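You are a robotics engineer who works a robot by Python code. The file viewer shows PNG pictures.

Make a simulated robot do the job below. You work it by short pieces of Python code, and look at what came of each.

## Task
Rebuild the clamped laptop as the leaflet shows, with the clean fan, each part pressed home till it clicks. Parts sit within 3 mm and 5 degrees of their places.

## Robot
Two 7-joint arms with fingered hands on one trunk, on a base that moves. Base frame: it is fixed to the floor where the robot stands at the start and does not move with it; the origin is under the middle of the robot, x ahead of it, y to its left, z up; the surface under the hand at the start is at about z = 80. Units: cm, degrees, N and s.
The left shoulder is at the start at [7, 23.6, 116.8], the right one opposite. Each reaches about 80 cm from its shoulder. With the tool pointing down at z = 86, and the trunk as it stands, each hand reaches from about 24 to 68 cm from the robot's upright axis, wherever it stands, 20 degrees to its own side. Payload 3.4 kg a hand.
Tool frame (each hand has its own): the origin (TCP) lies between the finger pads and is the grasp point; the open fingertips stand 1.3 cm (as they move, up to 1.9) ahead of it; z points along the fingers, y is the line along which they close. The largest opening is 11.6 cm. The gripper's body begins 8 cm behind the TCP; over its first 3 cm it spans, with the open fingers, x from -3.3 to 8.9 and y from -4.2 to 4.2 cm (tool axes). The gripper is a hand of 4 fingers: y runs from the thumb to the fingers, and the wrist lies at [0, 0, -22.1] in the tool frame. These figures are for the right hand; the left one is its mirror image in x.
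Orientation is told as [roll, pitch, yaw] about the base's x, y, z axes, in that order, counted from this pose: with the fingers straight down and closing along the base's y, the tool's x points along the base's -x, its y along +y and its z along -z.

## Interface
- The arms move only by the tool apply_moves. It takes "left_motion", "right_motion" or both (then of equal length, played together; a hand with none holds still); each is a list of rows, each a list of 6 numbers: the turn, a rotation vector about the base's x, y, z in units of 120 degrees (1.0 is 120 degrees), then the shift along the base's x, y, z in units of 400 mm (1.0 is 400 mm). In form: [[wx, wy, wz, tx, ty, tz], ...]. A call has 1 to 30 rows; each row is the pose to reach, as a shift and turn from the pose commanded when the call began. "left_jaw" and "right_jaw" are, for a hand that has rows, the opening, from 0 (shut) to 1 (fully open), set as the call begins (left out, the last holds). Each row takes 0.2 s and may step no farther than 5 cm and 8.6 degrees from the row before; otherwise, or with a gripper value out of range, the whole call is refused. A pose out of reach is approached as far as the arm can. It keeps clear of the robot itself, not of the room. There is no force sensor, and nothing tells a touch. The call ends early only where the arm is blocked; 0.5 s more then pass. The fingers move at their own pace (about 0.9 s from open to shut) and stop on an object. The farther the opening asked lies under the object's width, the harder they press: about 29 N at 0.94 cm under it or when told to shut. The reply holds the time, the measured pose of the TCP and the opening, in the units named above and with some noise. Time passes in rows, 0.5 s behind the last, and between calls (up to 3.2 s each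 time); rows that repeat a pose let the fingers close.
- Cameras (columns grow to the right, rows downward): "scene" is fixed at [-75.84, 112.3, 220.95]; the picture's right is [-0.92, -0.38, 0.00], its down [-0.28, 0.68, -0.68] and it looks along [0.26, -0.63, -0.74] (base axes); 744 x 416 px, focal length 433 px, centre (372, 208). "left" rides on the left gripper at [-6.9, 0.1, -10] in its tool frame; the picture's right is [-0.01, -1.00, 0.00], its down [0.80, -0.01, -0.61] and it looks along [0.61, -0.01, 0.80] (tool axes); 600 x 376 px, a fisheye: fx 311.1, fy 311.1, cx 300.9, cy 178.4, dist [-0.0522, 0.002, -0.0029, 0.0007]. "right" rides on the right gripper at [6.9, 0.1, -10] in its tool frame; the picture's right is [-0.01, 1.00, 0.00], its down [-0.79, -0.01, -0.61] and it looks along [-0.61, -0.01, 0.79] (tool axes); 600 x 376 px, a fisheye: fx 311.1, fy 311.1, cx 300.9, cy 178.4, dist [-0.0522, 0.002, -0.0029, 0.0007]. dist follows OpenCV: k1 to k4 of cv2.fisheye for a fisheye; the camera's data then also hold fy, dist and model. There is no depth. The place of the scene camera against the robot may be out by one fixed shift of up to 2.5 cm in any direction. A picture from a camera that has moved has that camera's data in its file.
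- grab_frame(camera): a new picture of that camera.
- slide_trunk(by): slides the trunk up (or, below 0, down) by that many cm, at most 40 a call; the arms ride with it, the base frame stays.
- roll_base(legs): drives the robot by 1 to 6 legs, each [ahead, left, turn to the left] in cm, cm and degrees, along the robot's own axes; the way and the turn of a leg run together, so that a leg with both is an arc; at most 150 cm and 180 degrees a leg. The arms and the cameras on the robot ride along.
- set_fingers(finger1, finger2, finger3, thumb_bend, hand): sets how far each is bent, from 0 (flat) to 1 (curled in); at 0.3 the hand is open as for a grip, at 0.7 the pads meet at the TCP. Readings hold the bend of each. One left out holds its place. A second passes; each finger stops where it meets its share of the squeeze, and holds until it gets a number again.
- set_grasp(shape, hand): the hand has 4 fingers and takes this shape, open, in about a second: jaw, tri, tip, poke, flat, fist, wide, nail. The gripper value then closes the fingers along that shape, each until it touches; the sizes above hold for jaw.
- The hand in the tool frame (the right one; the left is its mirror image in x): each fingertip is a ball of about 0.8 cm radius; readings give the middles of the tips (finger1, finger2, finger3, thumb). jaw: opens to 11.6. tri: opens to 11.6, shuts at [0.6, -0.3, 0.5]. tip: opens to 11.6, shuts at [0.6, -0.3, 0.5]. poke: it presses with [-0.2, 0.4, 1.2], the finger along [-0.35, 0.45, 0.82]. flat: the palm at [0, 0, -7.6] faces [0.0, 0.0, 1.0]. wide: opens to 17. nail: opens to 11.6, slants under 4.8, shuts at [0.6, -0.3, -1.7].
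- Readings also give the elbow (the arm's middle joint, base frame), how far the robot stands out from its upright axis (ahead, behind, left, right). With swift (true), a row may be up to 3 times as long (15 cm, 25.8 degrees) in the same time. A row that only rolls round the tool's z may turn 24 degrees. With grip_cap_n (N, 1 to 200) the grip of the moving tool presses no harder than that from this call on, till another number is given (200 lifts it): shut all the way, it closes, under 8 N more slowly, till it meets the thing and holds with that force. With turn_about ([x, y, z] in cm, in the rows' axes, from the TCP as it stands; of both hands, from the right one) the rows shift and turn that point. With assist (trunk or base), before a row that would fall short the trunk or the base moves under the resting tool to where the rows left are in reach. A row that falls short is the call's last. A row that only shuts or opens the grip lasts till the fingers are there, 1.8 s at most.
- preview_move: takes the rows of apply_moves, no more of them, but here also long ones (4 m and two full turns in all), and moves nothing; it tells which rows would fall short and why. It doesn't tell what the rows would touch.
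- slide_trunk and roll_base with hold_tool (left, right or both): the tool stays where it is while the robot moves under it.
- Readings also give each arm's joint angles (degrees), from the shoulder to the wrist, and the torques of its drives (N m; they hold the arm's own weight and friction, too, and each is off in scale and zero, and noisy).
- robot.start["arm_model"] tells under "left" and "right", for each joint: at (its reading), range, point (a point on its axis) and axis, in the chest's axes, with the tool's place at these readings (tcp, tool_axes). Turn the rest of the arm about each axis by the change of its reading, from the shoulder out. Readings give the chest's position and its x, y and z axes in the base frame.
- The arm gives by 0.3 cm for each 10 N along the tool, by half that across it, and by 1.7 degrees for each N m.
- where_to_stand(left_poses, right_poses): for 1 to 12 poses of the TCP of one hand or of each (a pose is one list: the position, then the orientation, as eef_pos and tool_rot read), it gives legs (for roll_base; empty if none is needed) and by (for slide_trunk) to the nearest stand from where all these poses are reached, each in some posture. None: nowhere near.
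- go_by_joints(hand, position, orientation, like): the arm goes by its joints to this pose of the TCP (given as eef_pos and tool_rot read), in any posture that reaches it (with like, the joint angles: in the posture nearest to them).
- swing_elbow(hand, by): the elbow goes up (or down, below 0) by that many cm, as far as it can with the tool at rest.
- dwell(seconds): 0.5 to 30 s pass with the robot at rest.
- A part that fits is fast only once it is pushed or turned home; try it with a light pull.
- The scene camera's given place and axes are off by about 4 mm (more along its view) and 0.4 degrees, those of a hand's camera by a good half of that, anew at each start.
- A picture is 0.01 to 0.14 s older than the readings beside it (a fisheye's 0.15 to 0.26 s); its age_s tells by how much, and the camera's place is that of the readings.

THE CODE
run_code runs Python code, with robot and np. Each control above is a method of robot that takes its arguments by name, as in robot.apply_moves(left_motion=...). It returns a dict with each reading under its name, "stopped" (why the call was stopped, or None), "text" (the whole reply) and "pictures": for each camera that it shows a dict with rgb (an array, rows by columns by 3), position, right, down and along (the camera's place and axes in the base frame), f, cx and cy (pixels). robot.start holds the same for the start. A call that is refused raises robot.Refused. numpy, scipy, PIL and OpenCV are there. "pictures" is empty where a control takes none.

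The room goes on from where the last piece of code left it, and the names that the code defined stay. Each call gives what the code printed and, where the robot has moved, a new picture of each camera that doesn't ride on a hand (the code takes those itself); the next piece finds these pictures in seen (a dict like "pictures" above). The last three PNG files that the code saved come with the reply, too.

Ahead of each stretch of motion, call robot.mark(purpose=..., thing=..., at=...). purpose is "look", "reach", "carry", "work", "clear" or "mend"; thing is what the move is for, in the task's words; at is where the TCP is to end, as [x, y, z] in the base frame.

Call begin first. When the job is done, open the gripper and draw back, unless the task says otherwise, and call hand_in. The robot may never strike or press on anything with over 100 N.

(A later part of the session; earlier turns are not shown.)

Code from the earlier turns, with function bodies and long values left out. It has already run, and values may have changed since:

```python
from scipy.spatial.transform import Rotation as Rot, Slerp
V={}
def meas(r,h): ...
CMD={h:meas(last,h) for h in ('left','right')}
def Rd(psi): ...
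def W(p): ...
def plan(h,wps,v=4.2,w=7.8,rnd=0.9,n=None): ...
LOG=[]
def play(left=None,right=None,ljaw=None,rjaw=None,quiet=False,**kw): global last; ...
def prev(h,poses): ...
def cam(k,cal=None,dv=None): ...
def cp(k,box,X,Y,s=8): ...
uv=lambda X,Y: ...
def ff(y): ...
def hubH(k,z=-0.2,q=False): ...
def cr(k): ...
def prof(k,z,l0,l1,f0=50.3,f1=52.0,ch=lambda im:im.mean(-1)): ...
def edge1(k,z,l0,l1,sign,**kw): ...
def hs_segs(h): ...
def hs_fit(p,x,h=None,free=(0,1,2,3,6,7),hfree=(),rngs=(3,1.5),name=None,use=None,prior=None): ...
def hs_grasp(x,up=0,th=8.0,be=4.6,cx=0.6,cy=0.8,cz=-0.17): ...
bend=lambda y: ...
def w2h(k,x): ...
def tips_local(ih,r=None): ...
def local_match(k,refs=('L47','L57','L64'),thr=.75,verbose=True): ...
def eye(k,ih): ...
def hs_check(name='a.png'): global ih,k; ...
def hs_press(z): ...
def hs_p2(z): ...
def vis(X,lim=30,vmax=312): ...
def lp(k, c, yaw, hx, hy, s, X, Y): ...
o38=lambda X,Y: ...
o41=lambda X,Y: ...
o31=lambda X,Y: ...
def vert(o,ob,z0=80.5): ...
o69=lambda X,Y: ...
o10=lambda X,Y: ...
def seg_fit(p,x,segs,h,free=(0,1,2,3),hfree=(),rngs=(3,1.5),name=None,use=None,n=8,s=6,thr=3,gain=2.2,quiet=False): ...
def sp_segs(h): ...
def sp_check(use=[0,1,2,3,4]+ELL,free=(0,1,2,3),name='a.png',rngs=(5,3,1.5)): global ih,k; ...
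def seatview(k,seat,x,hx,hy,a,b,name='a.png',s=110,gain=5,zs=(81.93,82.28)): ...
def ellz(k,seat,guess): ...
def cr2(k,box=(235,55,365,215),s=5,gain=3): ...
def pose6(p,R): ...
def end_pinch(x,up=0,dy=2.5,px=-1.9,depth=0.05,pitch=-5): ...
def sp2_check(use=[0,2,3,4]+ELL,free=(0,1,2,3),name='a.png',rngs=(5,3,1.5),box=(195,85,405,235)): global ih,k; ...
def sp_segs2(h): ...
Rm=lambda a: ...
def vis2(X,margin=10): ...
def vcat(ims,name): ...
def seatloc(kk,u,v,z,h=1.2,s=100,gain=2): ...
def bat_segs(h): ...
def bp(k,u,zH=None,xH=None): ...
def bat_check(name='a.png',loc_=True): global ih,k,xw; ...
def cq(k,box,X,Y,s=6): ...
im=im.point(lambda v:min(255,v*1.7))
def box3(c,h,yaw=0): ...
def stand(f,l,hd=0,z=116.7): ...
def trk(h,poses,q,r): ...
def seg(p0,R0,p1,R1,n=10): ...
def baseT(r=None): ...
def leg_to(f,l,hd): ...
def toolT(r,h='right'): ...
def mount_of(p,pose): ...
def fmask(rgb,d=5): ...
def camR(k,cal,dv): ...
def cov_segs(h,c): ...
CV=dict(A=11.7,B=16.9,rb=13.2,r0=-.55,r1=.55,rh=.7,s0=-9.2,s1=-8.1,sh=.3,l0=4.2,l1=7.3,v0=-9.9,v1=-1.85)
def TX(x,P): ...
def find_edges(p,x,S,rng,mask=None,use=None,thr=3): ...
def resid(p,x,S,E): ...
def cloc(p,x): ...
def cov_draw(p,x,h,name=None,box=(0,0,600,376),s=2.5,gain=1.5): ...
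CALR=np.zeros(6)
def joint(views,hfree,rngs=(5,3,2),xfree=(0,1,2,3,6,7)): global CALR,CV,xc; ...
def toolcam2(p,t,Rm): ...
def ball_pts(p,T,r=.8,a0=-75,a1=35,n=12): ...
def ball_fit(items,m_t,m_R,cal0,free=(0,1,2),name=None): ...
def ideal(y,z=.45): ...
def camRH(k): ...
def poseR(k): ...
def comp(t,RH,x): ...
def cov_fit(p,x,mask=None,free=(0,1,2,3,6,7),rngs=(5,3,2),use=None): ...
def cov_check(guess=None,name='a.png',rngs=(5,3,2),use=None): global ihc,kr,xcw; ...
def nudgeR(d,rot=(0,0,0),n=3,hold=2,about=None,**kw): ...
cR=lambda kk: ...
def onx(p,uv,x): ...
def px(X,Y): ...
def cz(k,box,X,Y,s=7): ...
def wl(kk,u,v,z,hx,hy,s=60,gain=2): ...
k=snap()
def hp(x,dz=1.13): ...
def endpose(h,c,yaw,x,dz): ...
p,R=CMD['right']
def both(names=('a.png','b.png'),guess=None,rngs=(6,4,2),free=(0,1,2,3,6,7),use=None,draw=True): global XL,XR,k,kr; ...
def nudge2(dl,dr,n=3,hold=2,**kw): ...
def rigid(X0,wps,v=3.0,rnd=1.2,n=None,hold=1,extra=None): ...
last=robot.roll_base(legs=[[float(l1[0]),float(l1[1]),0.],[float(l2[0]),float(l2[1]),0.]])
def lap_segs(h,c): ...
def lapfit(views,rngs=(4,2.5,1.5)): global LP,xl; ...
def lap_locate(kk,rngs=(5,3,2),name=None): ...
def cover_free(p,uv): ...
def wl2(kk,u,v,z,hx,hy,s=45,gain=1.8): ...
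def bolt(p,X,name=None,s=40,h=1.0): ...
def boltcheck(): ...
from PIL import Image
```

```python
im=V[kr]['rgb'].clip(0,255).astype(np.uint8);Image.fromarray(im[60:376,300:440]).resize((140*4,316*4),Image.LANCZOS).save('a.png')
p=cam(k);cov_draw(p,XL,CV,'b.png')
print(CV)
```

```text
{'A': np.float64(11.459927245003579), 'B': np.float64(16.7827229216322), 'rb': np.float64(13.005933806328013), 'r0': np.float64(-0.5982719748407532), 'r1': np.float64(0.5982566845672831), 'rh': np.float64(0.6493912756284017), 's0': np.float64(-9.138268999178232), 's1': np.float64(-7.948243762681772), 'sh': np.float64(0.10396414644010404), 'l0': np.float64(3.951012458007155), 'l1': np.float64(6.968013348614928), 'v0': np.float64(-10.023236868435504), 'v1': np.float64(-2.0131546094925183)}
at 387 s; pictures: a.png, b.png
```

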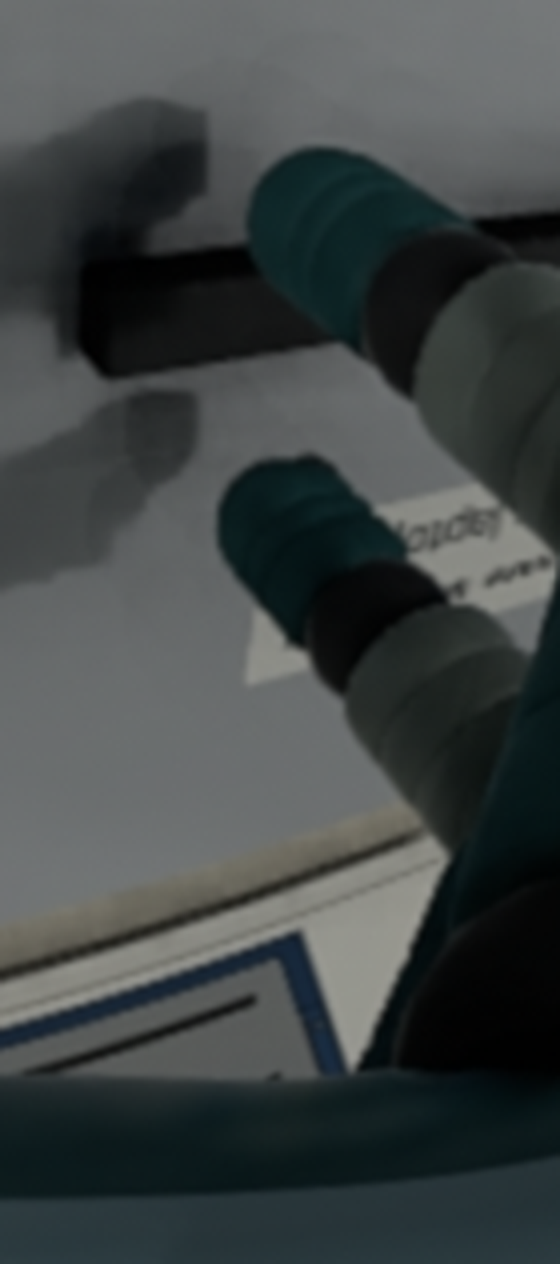

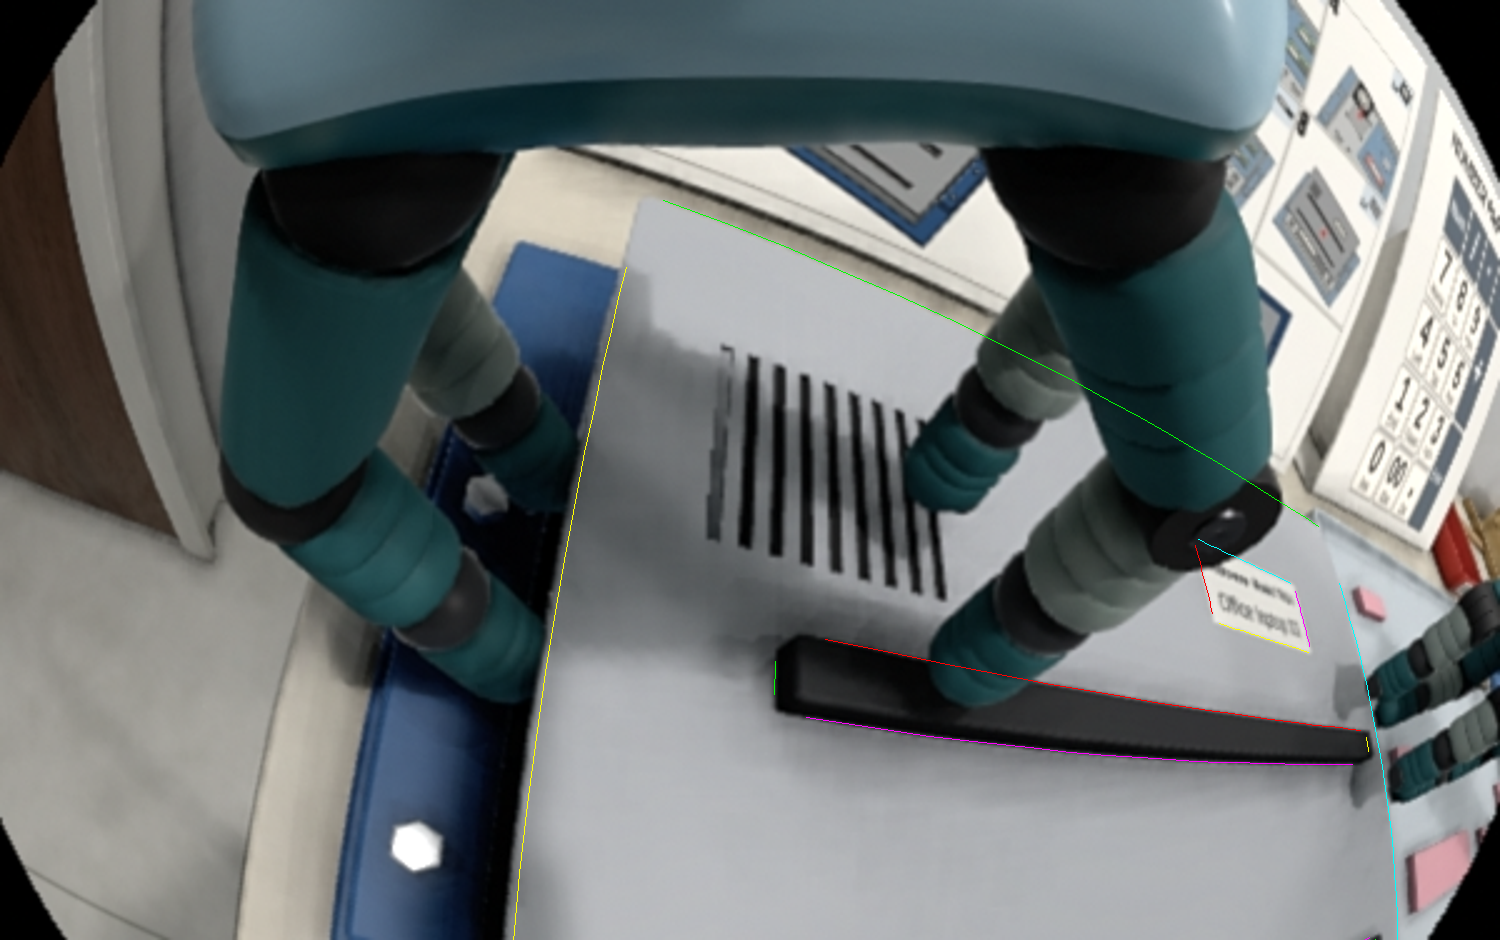

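```python
im=(V[kr]['rgb'][::-1,::-1]*1.6).clip(0,255).astype(np.uint8);Image.fromarray(im[60:376,300:440]).resize((140*4,316*4),Image.LANCZOS).save('a.png')
pR=camR(kr,CALR,np.zeros(6))
```

```text
at 387 s; pictures: a.png
```

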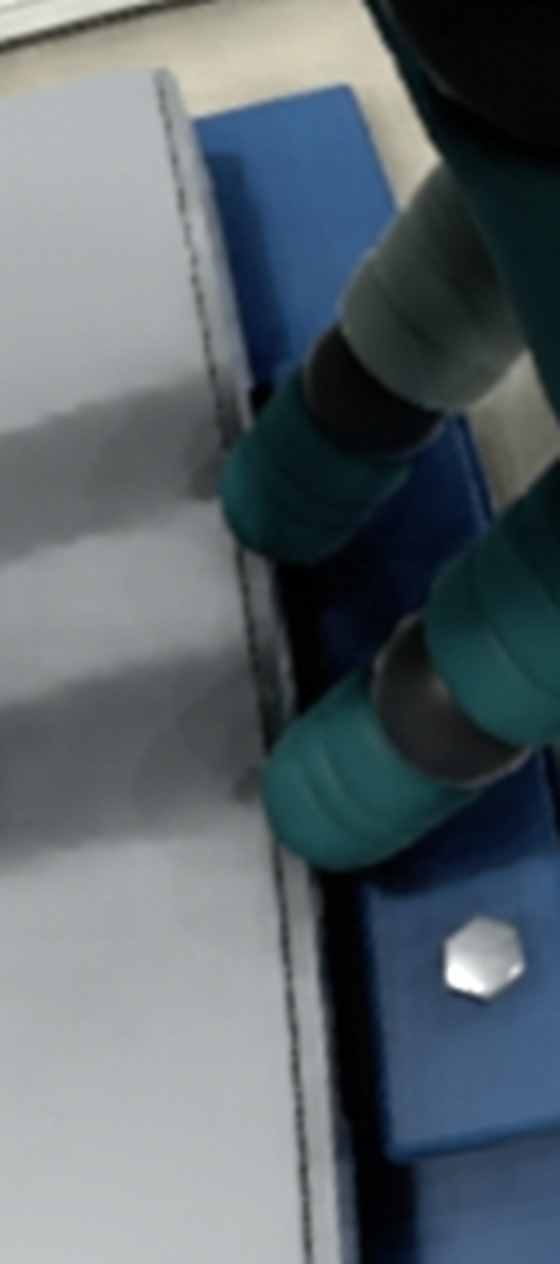

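```python
r=nudge2([0,.50,-.18],[0,-.25,.6],n=3,hold=2)
g0=XL.copy();g0[2]=83.8;g0[6]=0.9
both(guess=g0,rngs=(8,6,4,2));boltcheck()
```

```text
t 388.5 stopped None | posT [48.15 58.64 85.57] rpyT [  23.1   -3.1 -177.5] w 5.66
  q [54.6, 59.8, -67.6, 107.8, 89.5, -72.1, -45.7] tq [13.18, 2.45, 4.1, 2.22, 0.31, 0.19, -0.01] tips [[-1.8, 3.59, 0.49], [1.82, 3.57, 0.41], [1.87, -3.63, 0.56], [-1.94, -3.73, 0.55]]
  err [ 0.07 -0.21 -0.11] [-0.   0.1 -0.1]
t 388.5 stopped None | posT [47.14 29.33 86.11] rpyT [20.1  3.1  3. ] w 5.61
  q [70.1, 51.3, -84.7, 108.8, 89.5, -69.8, -37.5] tq [12.22, 0.71, 6.57, 1.52, 0.14, 0.13, 0.09] tips [[1.87, 3.55, 0.52], [-1.88, 3.66, 0.55], [-1.9, -3.56, 0.44], [1.94, -3.6, 0.52]]
  err [ 0.18  0.03 -0.07] [0.3 0.2 0.5]
L183 tcp [48.01 58.58 85.63] [  23.1   -3.  -177.6] -cmd [-0.07 -0.27 -0.05]
left tcp-cmd [-0.07 -0.27 -0.05] cover [46.9, 43.83, 83.59, 2.03, -0.56, 0.64] 127 0.14 tips [[-0.13, -5.61, 3.2], [3.49, -5.54, 3.12], [3.37, 1.05, 0.22], [-0.44, 1.12, 0.35]]
right tcp-cmd [ 0.09  0.02 -0.  ] cover [46.75, 43.85, 83.75, 2.12, 0.2, 0.21] 133 0.12 tips [[-2.12, -5.75, 3.29], [1.63, -5.91, 3.1], [1.6, 0.92, 0.75], [-2.23, 0.98, 0.87]]
left -3.5 bolt in laptop frame [-3.45 18.59] 0.43 in cover frame [-3.61 18.6  -1.09]
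left 3.5 bolt in laptop frame [ 3.67 18.77] 0.65 in cover frame [ 3.51 18.79 -1.09]
left cover [ 0.15 -0.01  0.27] end [ 0.16 16.77  0.11] dyaw -0.03
right -3.5 bolt in laptop frame [ -3.6  -18.52] 0.43 in cover frame [ -3.61 -18.53  -1.25]
right cover [-0.01  0.02  0.44] end [ 1.000e-02 -1.677e+01  3.800e-01] dyaw 0.07
at 389 s; pictures: scene, a.png, b.png
```

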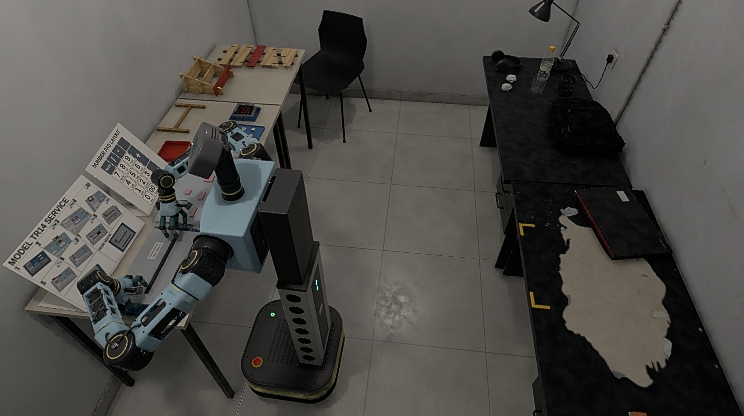

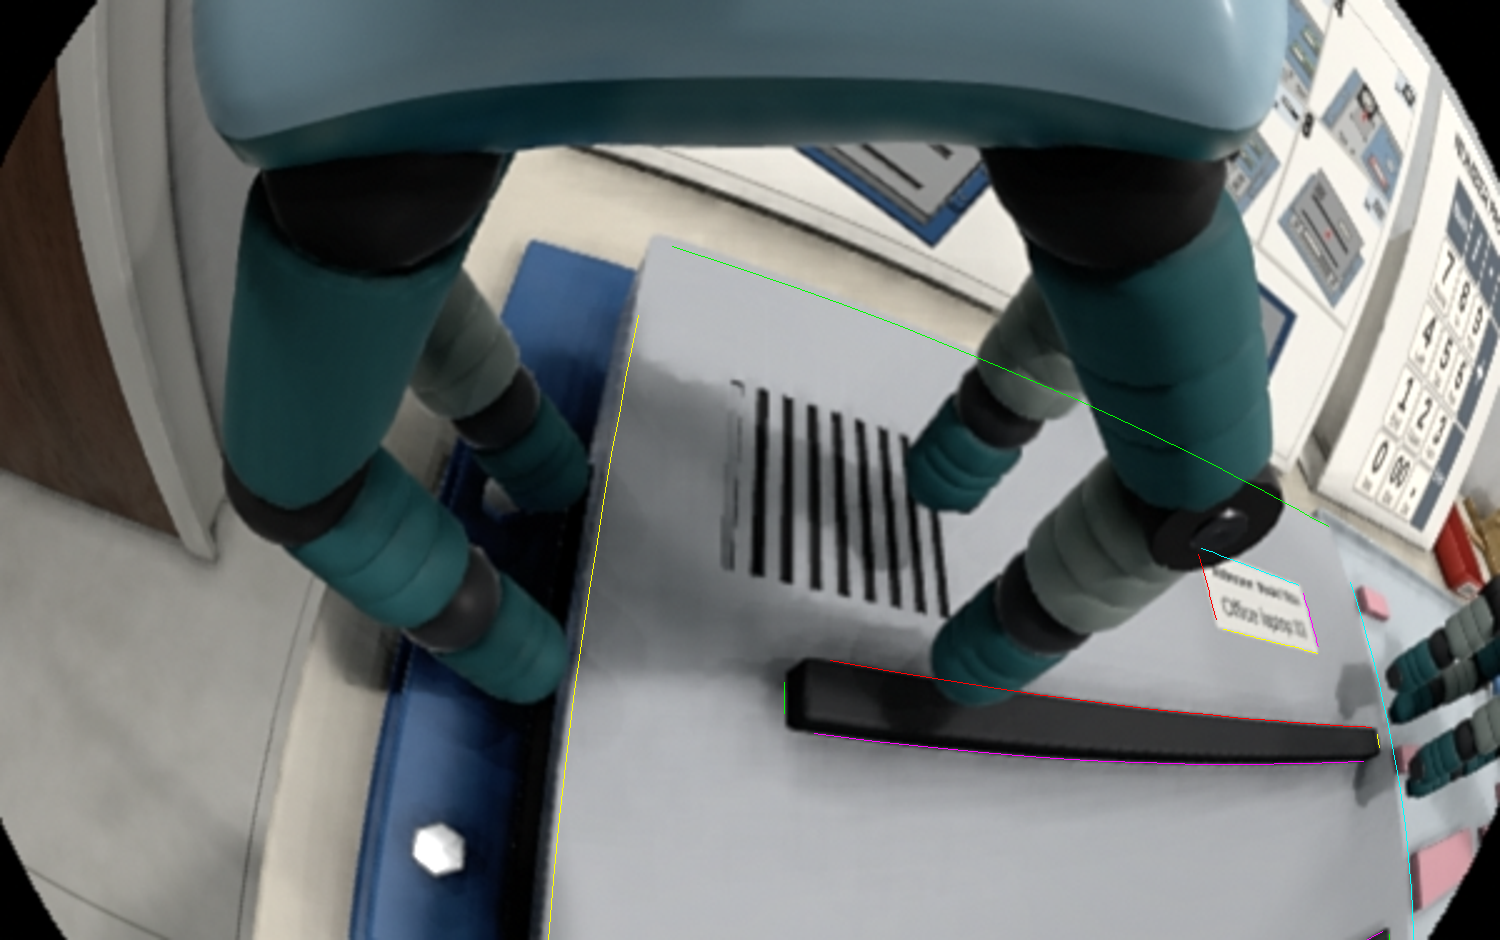

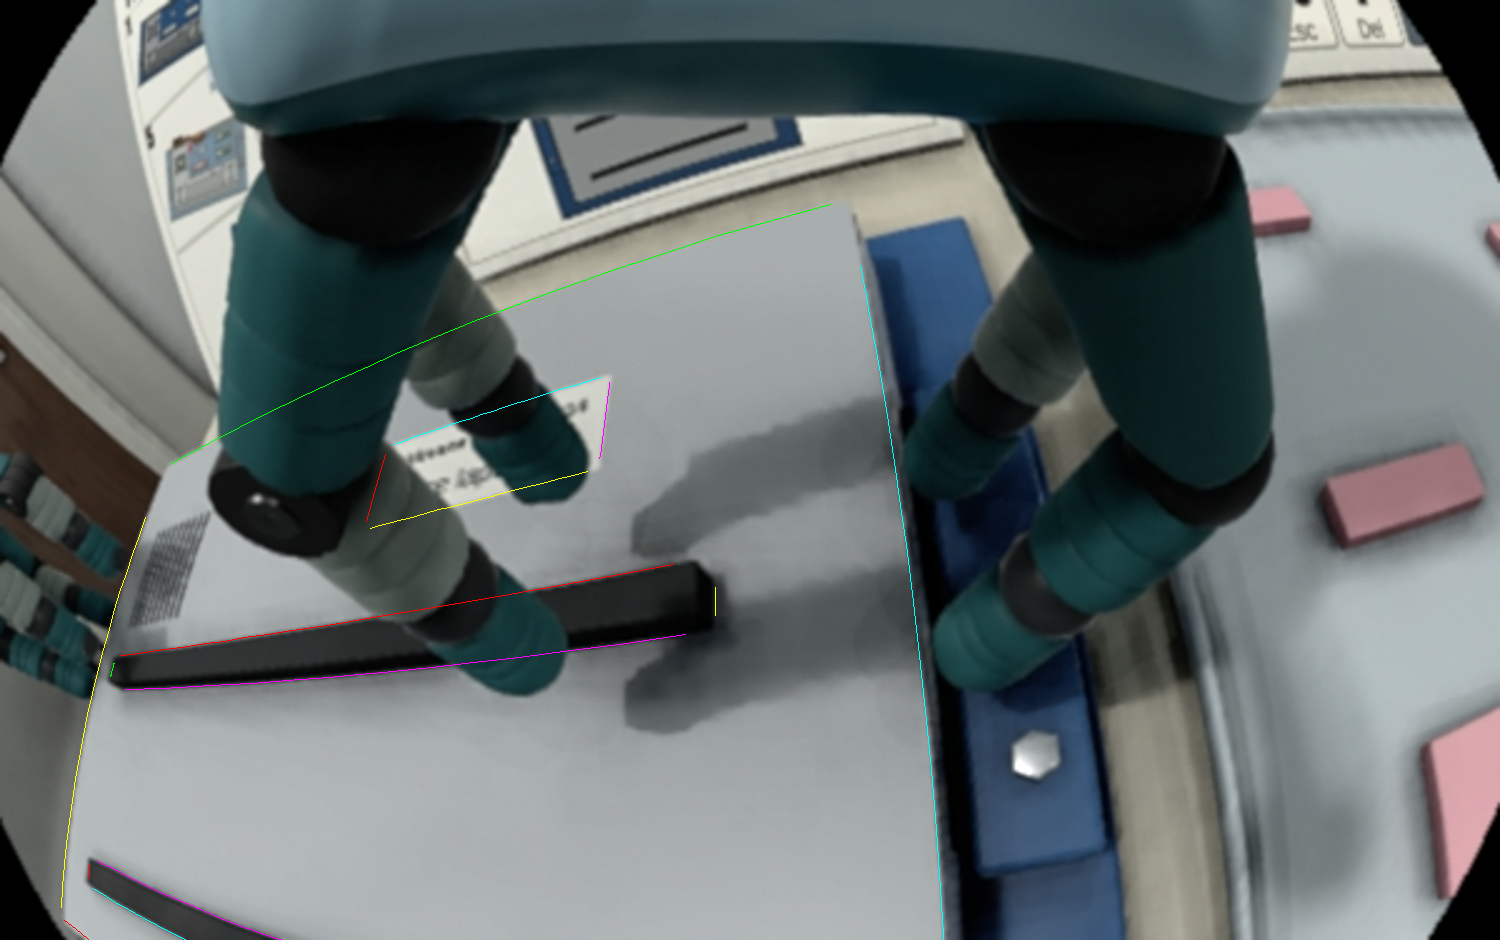

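```python
print(len(LOG))
for r_ in LOG[-75:]:
    s=''
    for h in('left','right'):
        if h+'_eef_pos' in r_:
            p,R=meas(r_,h)
            s+=' | %s %s %s w%.2f'%(h[0],np.round(p,2).tolist(),r_.get(h+'_shape'),r_.get(h+'_width',-1))
    print(r_.get('t'),s)
```

```text
193
236.6  | l [51.12, 1.48, 83.33] jaw w2.69 | r [51.88, -47.96, 105.91] jaw w11.60
238.1  | l [50.98, 1.44, 81.94] jaw w2.69 | r [51.88, -47.96, 105.92] jaw w11.60
239.9  | l [50.78, 1.45, 81.88] jaw w1.69 | r [51.87, -47.97, 105.91] jaw w11.60
241.2  | l [50.87, 1.35, 83.27] jaw w1.70 | r [51.89, -47.97, 105.91] jaw w11.60
245.9  | l [39.57, 56.84, 84.38] jaw w1.70 | r [51.9, -47.84, 105.98] jaw w11.60
247.1  | l [39.57, 56.9, 83.71] jaw w1.77 | r [51.9, -47.84, 105.98] jaw w11.60
248.2  | l [39.58, 56.75, 83.34] jaw w1.78 | r [51.9, -47.84, 105.98] jaw w11.60
249.5  | l [39.56, 56.76, 83.29] jaw w2.63 | r [51.9, -47.84, 105.98] jaw w11.60
250.5  | l [39.63, 56.9, 84.61] jaw w2.63 | r [51.9, -47.85, 105.98] jaw w11.60
253.6  | l [39.8, 56.82, 84.23] jaw w0.00 | r [51.81, -48.21, 105.9] jaw w11.60
254.6  | l [39.53, 56.83, 84.54] jaw w0.00 | r [51.89, -47.78, 105.96] jaw w11.60
256.8  | l [39.55, 56.82, 83.2] jaw w2.58 | r [51.92, -47.77, 105.92] jaw w11.60
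258.2  | l [39.63, 56.84, 83.24] jaw w1.66 | r [51.97, -47.8, 106.07] jaw w11.60
259.1  | l [39.63, 56.88, 83.29] jaw w1.62 | r [51.97, -47.79, 106.09] jaw w11.60
260.5  | l [39.63, 56.97, 85.88] jaw w2.61 | r [51.98, -47.86, 106.04] jaw w11.60
265.5  | l [51.16, -8.92, 86.81] jaw w5.40 | r [52.0, -48.0, 105.95] jaw w11.60
269.0  | l [51.08, -21.71, 83.19] jaw w5.40 | r [52.02, -61.2, 105.92] jaw w11.60
270.3  | l [51.0, -21.71, 82.1] jaw w5.40 | r [52.02, -61.17, 105.93] jaw w11.60
270.9  | l [51.0, -21.97, 81.96] jaw w5.40 | r [52.01, -61.18, 105.93] jaw w11.60
273.9  | l [51.02, -21.92, 81.88] jaw w3.58 | r [51.98, -61.17, 105.94] jaw w11.60
275.5  | l [51.03, -21.95, 83.78] jaw w3.59 | r [52.01, -61.18, 105.94] jaw w11.60
281.9  | l [40.56, 31.96, 84.58] jaw w3.58 | r [51.95, -60.93, 106.04] jaw w11.60
283.1  | l [40.66, 32.19, 84.2] jaw w3.58 | r [51.94, -60.93, 106.04] jaw w11.60
284.2  | l [40.61, 32.15, 83.57] jaw w3.58 | r [51.94, -60.93, 106.04] jaw w11.60
286.2  | l [40.61, 32.15, 83.54] jaw w5.03 | r [51.94, -60.93, 106.04] jaw w11.60
287.8  | l [40.56, 32.23, 83.73] jaw w4.89 | r [51.94, -60.93, 106.04] jaw w11.60
289.0  | l [40.68, 32.18, 83.97] jaw w4.96 | r [51.94, -60.93, 106.04] jaw w11.60
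290.0  | l [40.61, 32.17, 84.81] jaw w4.96 | r [51.94, -60.94, 106.04] jaw w11.60
293.0  | l [40.61, 32.18, 84.81] jaw w0.00 | r [51.94, -60.93, 106.04] jaw w11.60
294.7  | l [40.63, 32.13, 84.38] jaw w0.00 | r [51.97, -61.29, 105.86] jaw w11.60
295.9  | l [40.68, 32.22, 84.85] jaw w0.00 | r [52.05, -61.01, 105.97] jaw w11.60
297.4  | l [40.67, 32.23, 84.89] jaw w5.75 | r [52.07, -60.98, 105.93] jaw w11.60
298.4  | l [40.8, 32.15, 83.97] jaw w5.75 | r [52.08, -60.98, 105.93] jaw w11.60
299.9  | l [40.76, 32.14, 84.02] jaw w3.69 | r [52.06, -60.99, 105.92] jaw w11.60
301.3  | l [40.69, 32.23, 84.27] jaw w3.26 | r [52.0, -61.12, 105.88] jaw w11.60
307.0  | l [40.47, 8.25, 86.41] jaw w5.72 | r [51.98, -61.13, 105.87] jaw w11.60
308.3  | l [40.12, 8.28, 82.36] jaw w6.64 | r [52.02, -61.13, 105.86] jaw w11.60
309.5  | l [40.2, 8.24, 82.17] jaw w5.01 | r [52.01, -61.12, 105.87] jaw w11.60
310.9  | l [40.03, 8.11, 84.46] jaw w5.01 | r [52.02, -61.12, 105.87] jaw w11.60
314.1  | l [40.19, 43.46, 84.93] jaw w4.98 | r [51.95, -60.92, 106.02] jaw w11.60
315.5  | l [40.25, 43.39, 83.78] jaw w4.98 | r [51.95, -60.91, 106.02] jaw w11.60
316.7  | l [40.33, 43.57, 83.37] jaw w4.99 | r [51.95, -60.91, 106.02] jaw w11.60
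317.9  | l [40.36, 43.5, 83.24] jaw w5.57 | r [51.93, -60.93, 106.01] jaw w11.60
319.1  | l [40.18, 43.45, 84.88] jaw w5.57 | r [51.95, -60.94, 106.01] jaw w11.60
322.0  | l [40.2, 43.48, 84.78] jaw w0.00 | r [51.94, -60.95, 106.01] jaw w11.60
323.5  | l [40.29, 43.65, 84.28] jaw w0.00 | r [51.78, -61.26, 105.85] jaw w11.60
324.7  | l [40.25, 43.41, 84.91] jaw w0.00 | r [52.04, -61.01, 106.04] jaw w11.60
326.0  | l [40.2, 43.47, 84.93] jaw w5.62 | r [52.07, -60.97, 106.01] jaw w11.60
327.1  | l [40.26, 43.48, 83.19] jaw w5.63 | r [52.07, -60.97, 106.01] jaw w11.60
328.0  | l [40.28, 43.49, 83.16] jaw w5.07 | r [51.97, -60.96, 106.06] jaw w11.60
328.9  | l [40.28, 43.52, 83.22] jaw w5.10 | r [51.98, -60.91, 106.09] jaw w11.60
329.8  | l [40.32, 43.52, 83.34] jaw w5.63 | r [51.95, -60.97, 106.05] jaw w11.60
331.8  | l [44.83, 30.87, 94.79] jaw w5.57 | r [51.97, -61.0, 106.04] jaw w11.60
335.1  | l [52.04, 8.33, 94.44] jaw w5.57 | r [51.98, -61.11, 105.92] jaw w11.60
340.0  | l [45.48, 15.66, 94.4] jaw w5.57 | r [82.79, -49.22, 86.19] jaw w3.17
341.3  | l [45.48, 15.66, 94.4] jaw w5.57 | r [82.59, -48.94, 83.48] jaw w2.28
342.4  | l [45.46, 15.68, 94.4] jaw w5.57 | r [82.51, -48.86, 83.34] jaw w2.33
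344.0  | l [45.48, 15.69, 94.39] jaw w5.57 | r [82.68, -48.75, 83.06] jaw w0.87
345.1  | l [45.51, 15.66, 94.41] jaw w5.57 | r [82.58, -49.0, 84.35] jaw w0.81
347.5  | l [45.49, 15.67, 94.39] jaw w5.57 | r [73.1, -46.08, 89.9] jaw w0.00
350.1  | l [49.79, -4.46, 95.95] jaw w5.57 | r [73.11, -46.12, 89.87] jaw w0.00
355.7  | l [66.32, -25.75, 96.03] jaw w5.57 | r [74.2, -46.88, 83.6] jaw w2.20
356.9  | l [66.3, -25.73, 96.03] jaw w5.57 | r [73.98, -47.17, 83.32] jaw w2.23
357.9  | l [66.32, -25.74, 96.02] jaw w5.57 | r [74.03, -47.18, 83.34] jaw w0.56
359.9  | l [66.29, -25.73, 96.04] jaw w5.57 | r [82.13, -47.17, 83.15] jaw w0.61
364.0  | l [83.53, -32.36, 86.38] jaw w5.57 | r [82.32, -61.6, 85.92] jaw w5.66
366.0  | l [83.59, -32.31, 82.91] jaw w5.57 | r [82.29, -61.8, 82.84] jaw w5.66
367.9  | l [83.62, -33.02, 83.07] jaw w4.89 | r [82.42, -60.95, 82.85] jaw w4.50
369.8  | l [83.54, -33.23, 84.86] jaw w5.22 | r [82.0, -60.95, 84.88] jaw w4.92
374.7  | l [71.97, -25.04, 90.46] jaw w5.25 | r [71.4, -52.48, 90.04] jaw w4.92
382.6  | l [47.94, 57.89, 86.71] jaw w5.25 | r [47.18, 30.45, 86.21] jaw w4.92
383.8  | l [48.01, 57.55, 86.25] jaw w5.26 | r [47.42, 30.17, 85.94] jaw w4.93
385.7  | l [48.11, 57.84, 85.88] jaw w5.12 | r [47.42, 29.95, 85.85] jaw w4.69
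387.4  | l [48.14, 58.17, 85.85] jaw w5.84 | r [47.38, 29.58, 85.65] jaw w5.49
388.5  | l [48.15, 58.64, 85.57] jaw w5.66 | r [47.14, 29.33, 86.11] jaw w5.61
at 389 s; pictures: none, as the robot has not moved
```

```python
XC=np.array([46.76,43.85,83.73,2.08,0,0,0,0])
XL0=XL.copy();kL0=k
pc=XC[:3].copy();Rc=Rd(92.2)
p0,R0=CMD['right']
def slerp(Ra,Rb,t): return Rot.from_rotvec(Rot.from_matrix(Rb@Ra.T).as_rotvec()*t).as_matrix()@Ra
wps=[(p0+[0,1.0,2.2],slerp(R0,Rc,.12)),(np.array([pc[0],pc[1]-1.0,88.0]),slerp(R0,Rc,.95)),(np.array([pc[0],pc[1],86.0]),Rc,1.5)]
P=plan('right',wps);print(len(P))
prev('right',P+[(np.array([pc[0],pc[1],84.1]),Rc)])
```

```text
15
every row is in reach
right fingertips at the last pose, as now bent (base frame): [[32.2, 51.0, 83.6], [31.1, 54.6, 83.5], [38.0, 56.7, 83.5], [39.1, 53.0, 83.6]]
at 389 s; pictures: scene
```

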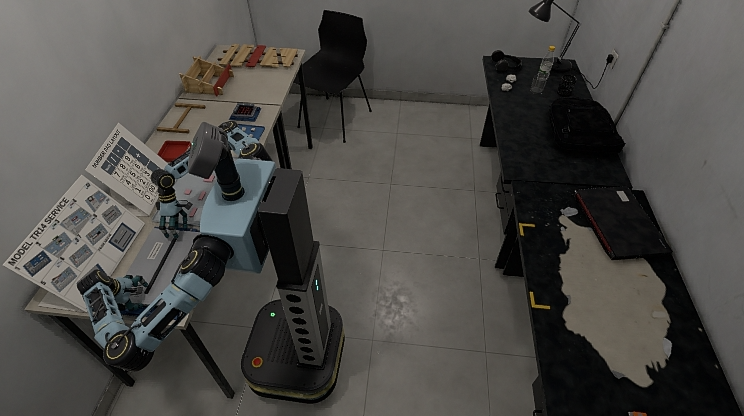

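```python
robot.mark(purpose="reach",thing="cover",at=list(W(np.array([pc[0],pc[1],85.6]))))
r=play(right=P+P[-1:],rjaw=0.0,grip_cap_n=200)
both(guess=XC,rngs=(6,4,2));boltcheck()
```

```text
t 392.6 stopped None | posT [46.96 43.66 86.07] rpyT [-0.1  0.2 92.6] w 0.02
  q [79.2, 11.6, -93.7, 90.2, 79.1, -84.4, -102.6] tq [14.0, -0.55, 6.51, 1.01, -0.1, -0.02, 0.04] tips [[1.92, 0.49, 0.57], [-1.87, 0.55, 0.42], [-1.93, -0.52, 0.45], [1.89, -0.32, 0.4]]
  err [ 0.2  -0.19  0.07] [-0.2 -0.1  0.4]
L184 tcp [47.97 58.62 85.69] [  23.1   -3.  -177.6] -cmd [-0.11 -0.23  0.01]
left tcp-cmd [-0.11 -0.23  0.01] cover [46.84, 43.83, 83.73, 2.16, -0.37, 1.05] 50 0.14 tips [[-0.1, -5.57, 3.08], [3.52, -5.5, 3.02], [3.44, 1.08, 0.1], [-0.37, 1.16, 0.2]]
right tcp-cmd [ 0.37 -0.24  0.17] cover [46.99, 43.69, 83.84, 2.15, -0.06, 0.21] 105 0.23 tips [[-0.35, -14.76, 1.76], [-0.43, -15.01, 1.91], [0.64, -14.95, 1.88], [0.46, -14.8, 1.94]]
left -3.5 bolt in laptop frame [-3.48 18.56] 0.43 in cover frame [-3.53 18.57 -1.23]
left 3.5 bolt in laptop frame [ 3.79 18.55] 0.81 in cover frame [ 3.74 18.55 -1.23]
left cover [ 0.08 -0.01  0.42] end [ 0.05 16.78  0.31] dyaw 0.1
right cover [ 0.23 -0.15  0.52] end [  0.26 -16.93   0.54] dyaw 0.09
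at 393 s; pictures: scene, a.png, b.png
```

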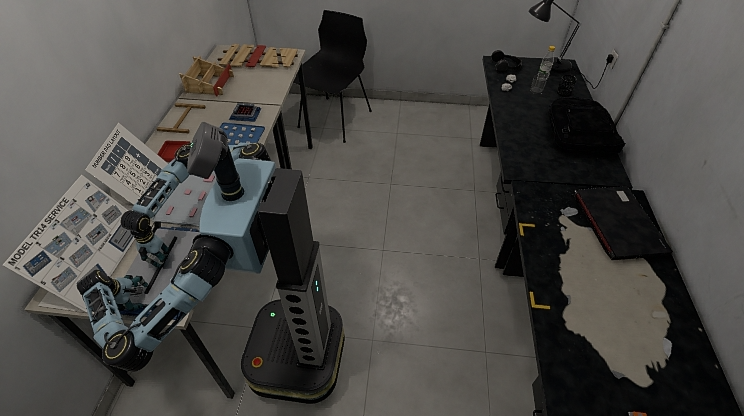

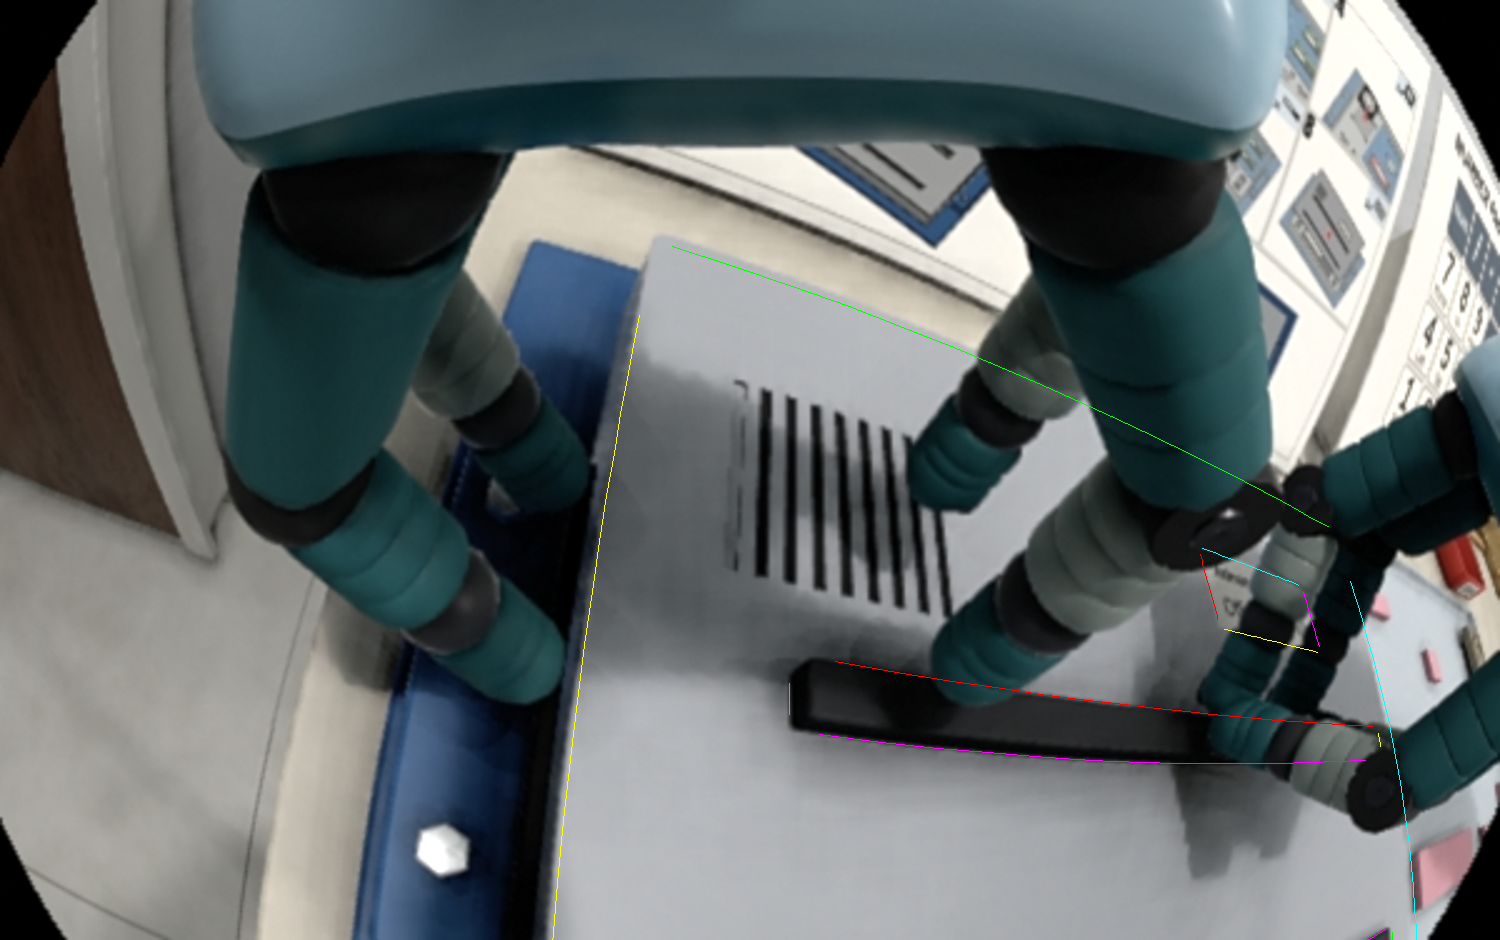

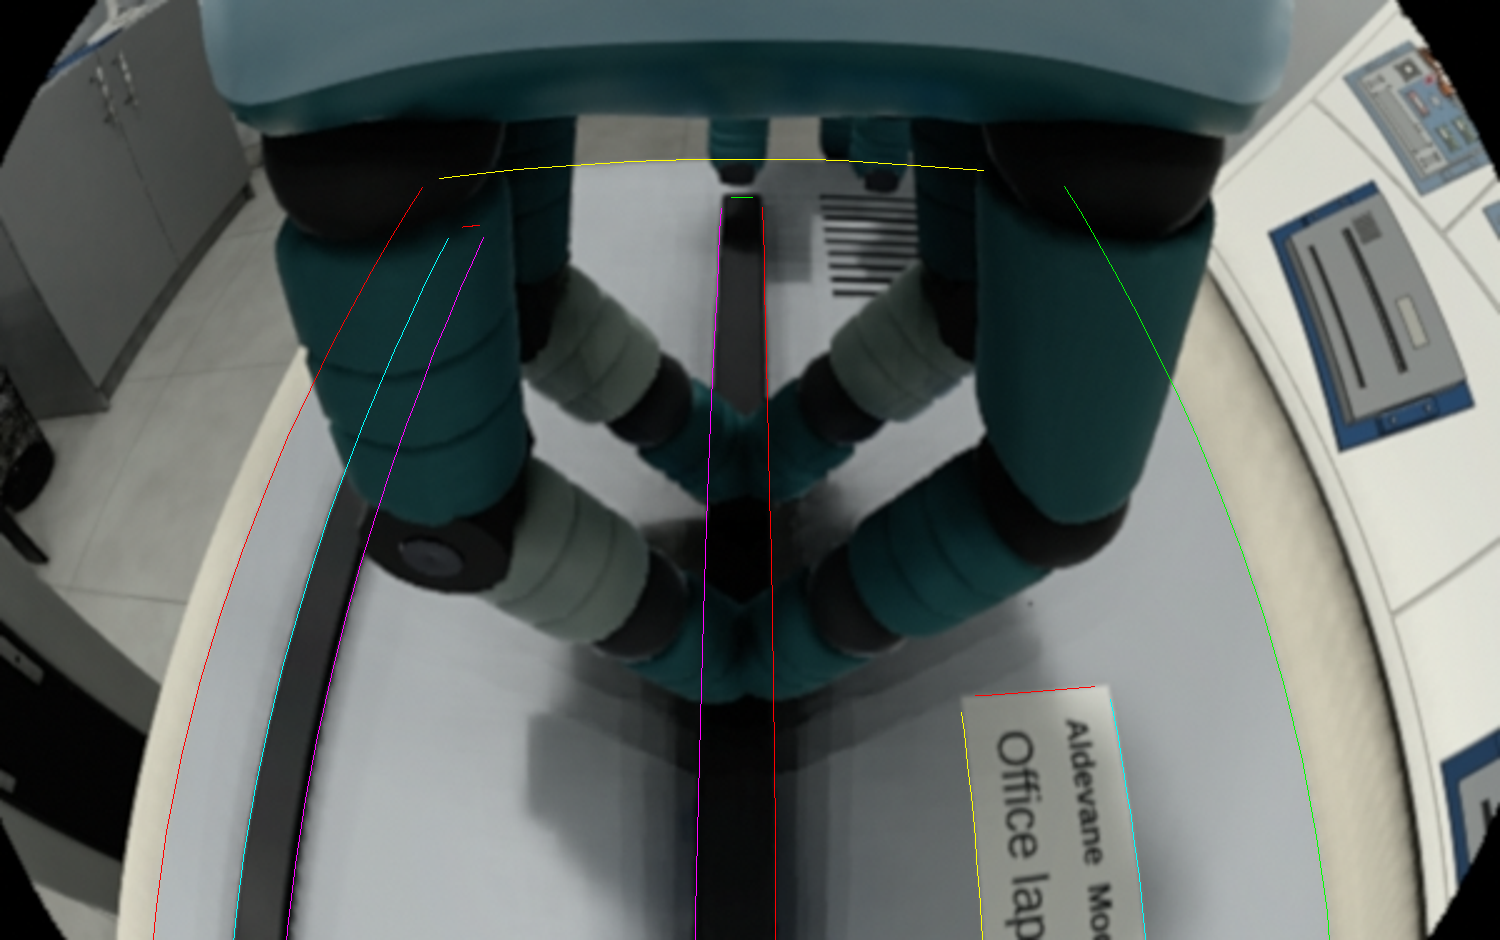

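```python
kb=k;krb=kr;XLb=XL.copy();XRb=XR.copy()
robot.mark(purpose="work",thing="cover",at=list(W(np.array([pc[0],pc[1],85.3]))))
r=nudgeR([0,0,-1.8],n=6,hold=2)
both(guess=XC,rngs=(6,4,2));boltcheck()
```

```text
t 394.2 stopped None | posT [46.92 43.53 85.63] rpyT [-0.3  0.5 92.5] w 0.02
  q [78.4, 11.0, -94.0, 88.7, 78.5, -84.0, -103.3] tq [0.39, -0.64, -4.21, -0.67, -0.29, 1.49, 0.04] tips [[1.92, 0.43, 0.36], [-1.87, 0.55, 0.42], [-1.93, -0.52, 0.45], [1.92, -0.44, 0.35]]
  err [ 0.16 -0.32  1.43] [-0.5 -0.3  0.3]
L185 tcp [47.72 58.52 85.73] [  23.2   -2.9 -177.6] -cmd [-0.36 -0.34  0.05]
left tcp-cmd [-0.36 -0.34  0.05] cover [46.76, 44.05, 83.64, 1.56, -1.56, 0.77] 49 0.15 tips [[-0.39, -5.95, 3.43], [3.23, -5.85, 3.36], [3.07, 0.79, 0.57], [-0.74, 0.82, 0.68]]
right tcp-cmd [ 0.37 -0.25  1.51] cover [47.07, 43.77, 83.75, 2.18, -0.15, 0.22] 103 0.22 tips [[-0.37, -14.68, 1.6], [-0.51, -15.1, 1.53], [0.56, -15.03, 1.51], [0.5, -14.68, 1.62]]
left -3.5 bolt in laptop frame [-3.53 18.54] 0.42 in cover frame [-3.7  18.3  -1.14]
left 3.5 bolt in laptop frame [ 3.78 18.51] 0.86 in cover frame [ 3.61 18.33 -1.14]
left cover [0.01 0.21 0.33] end [ 0.16 16.99 -0.13] dyaw -0.5
right cover [ 0.32 -0.08  0.44] end [  0.35 -16.86   0.48] dyaw 0.12
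at 394 s; pictures: scene, a.png, b.png
```

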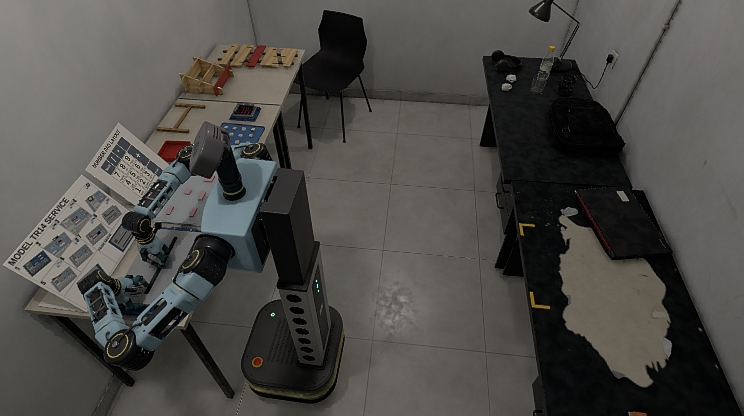

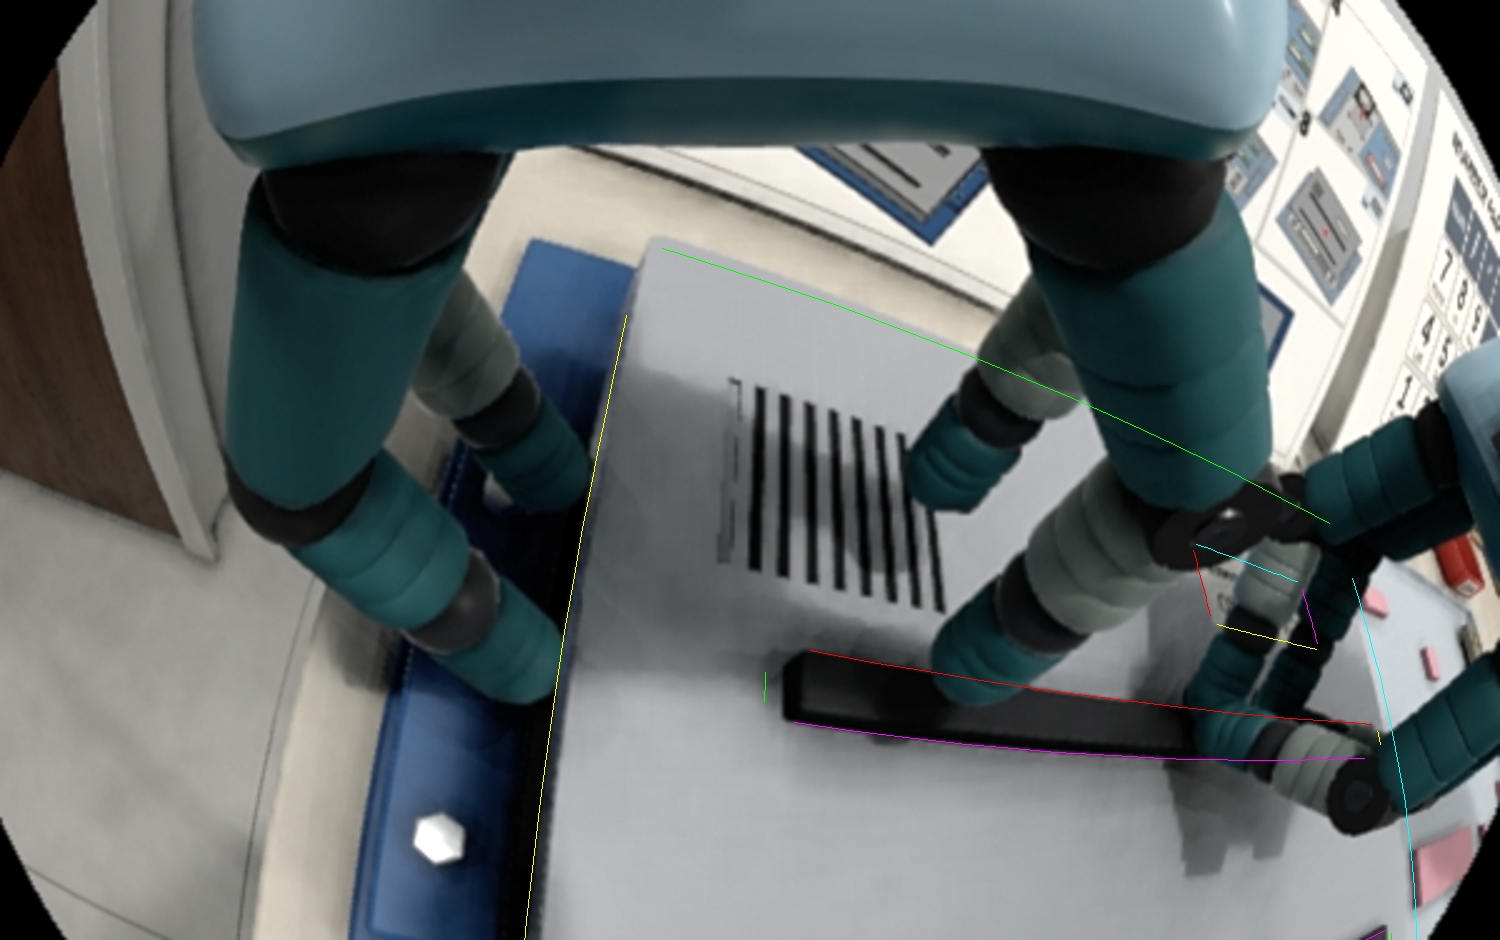

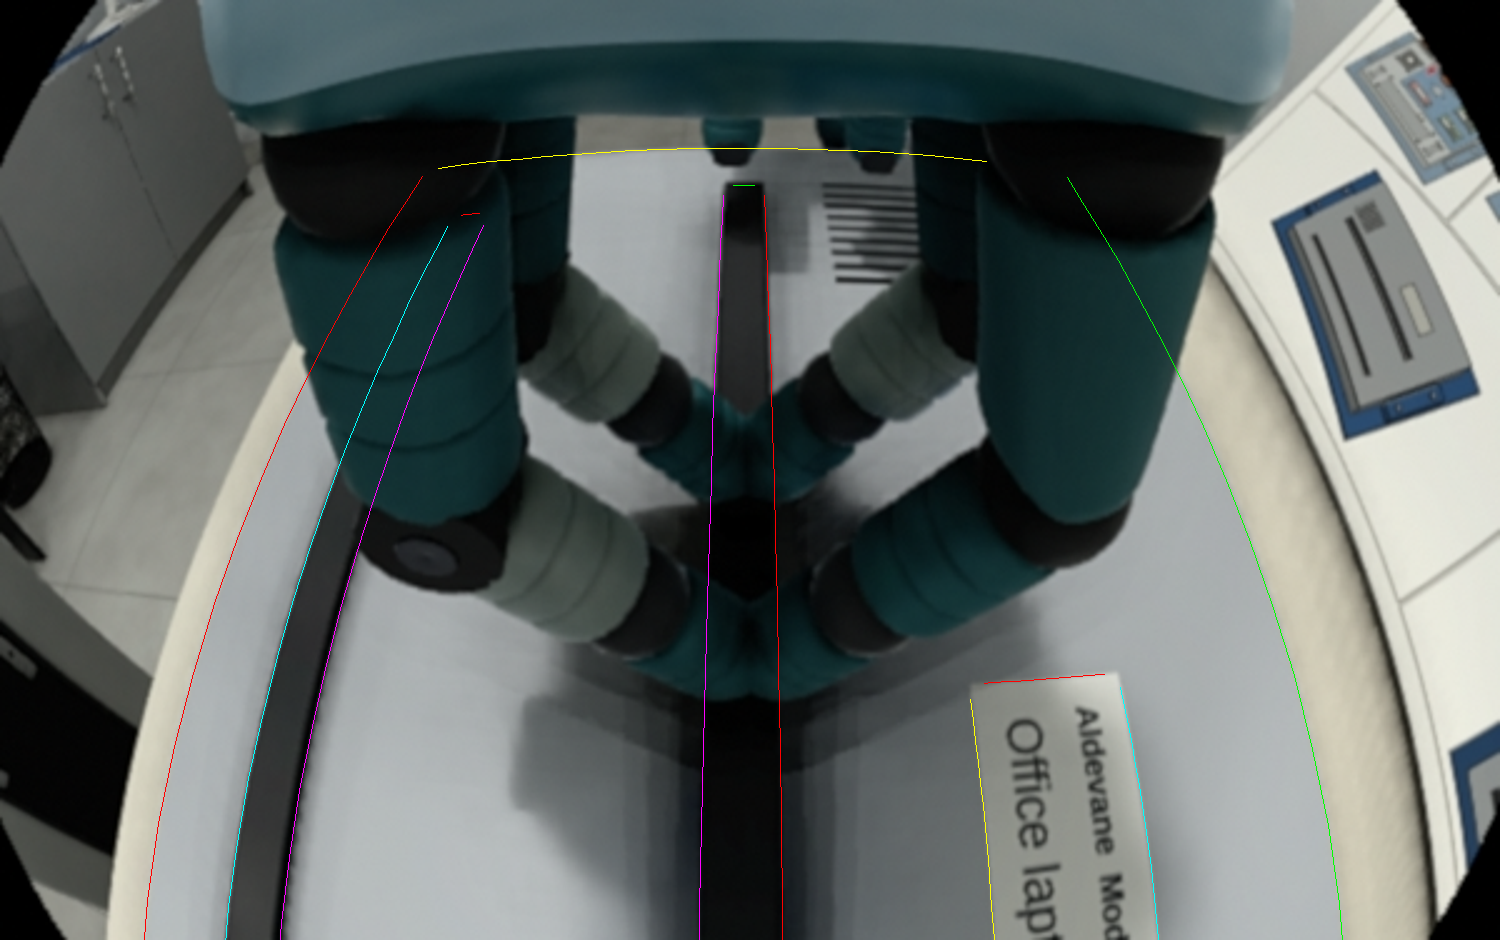

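```python
def crop(kk,box,s=6,gain=1.7):
    im=(V[kk]['rgb'][::-1,::-1]*gain).clip(0,255).astype(np.uint8);x0,y0,x1,y1=box
    return Image.fromarray(im[y0:y1,x0:x1]).resize(((x1-x0)*s,(y1-y0)*s),Image.LANCZOS)
A=[crop(q,(225,85,285,175),8) for q in (kb,k)]+[crop(q,(195,285,255,375),8) for q in (kb,k)]
I=Image.new('RGB',(sum(a.width+6 for a in A),A[0].height));x=0
for a in A:I.paste(a,(x,0));x+=a.width+6
I.save('a.png')
for q in (kL0,kb,k):
    x,n,md=cov_fit(cam(q),XC+[0,0,-.1,0,0,0,0,0],fmask(V[q]['rgb'],3),free=(0,1,2),rngs=(4,3,2));print(q,np.round(x[:3],2),n,md)
```

```text
L183 [46.87 44.01 83.64] 120 0.15
L184 [46.85 43.83 83.65] 46 0.15
L185 [46.8  43.81 83.53] 46 0.19
at 394 s; pictures: a.png
```

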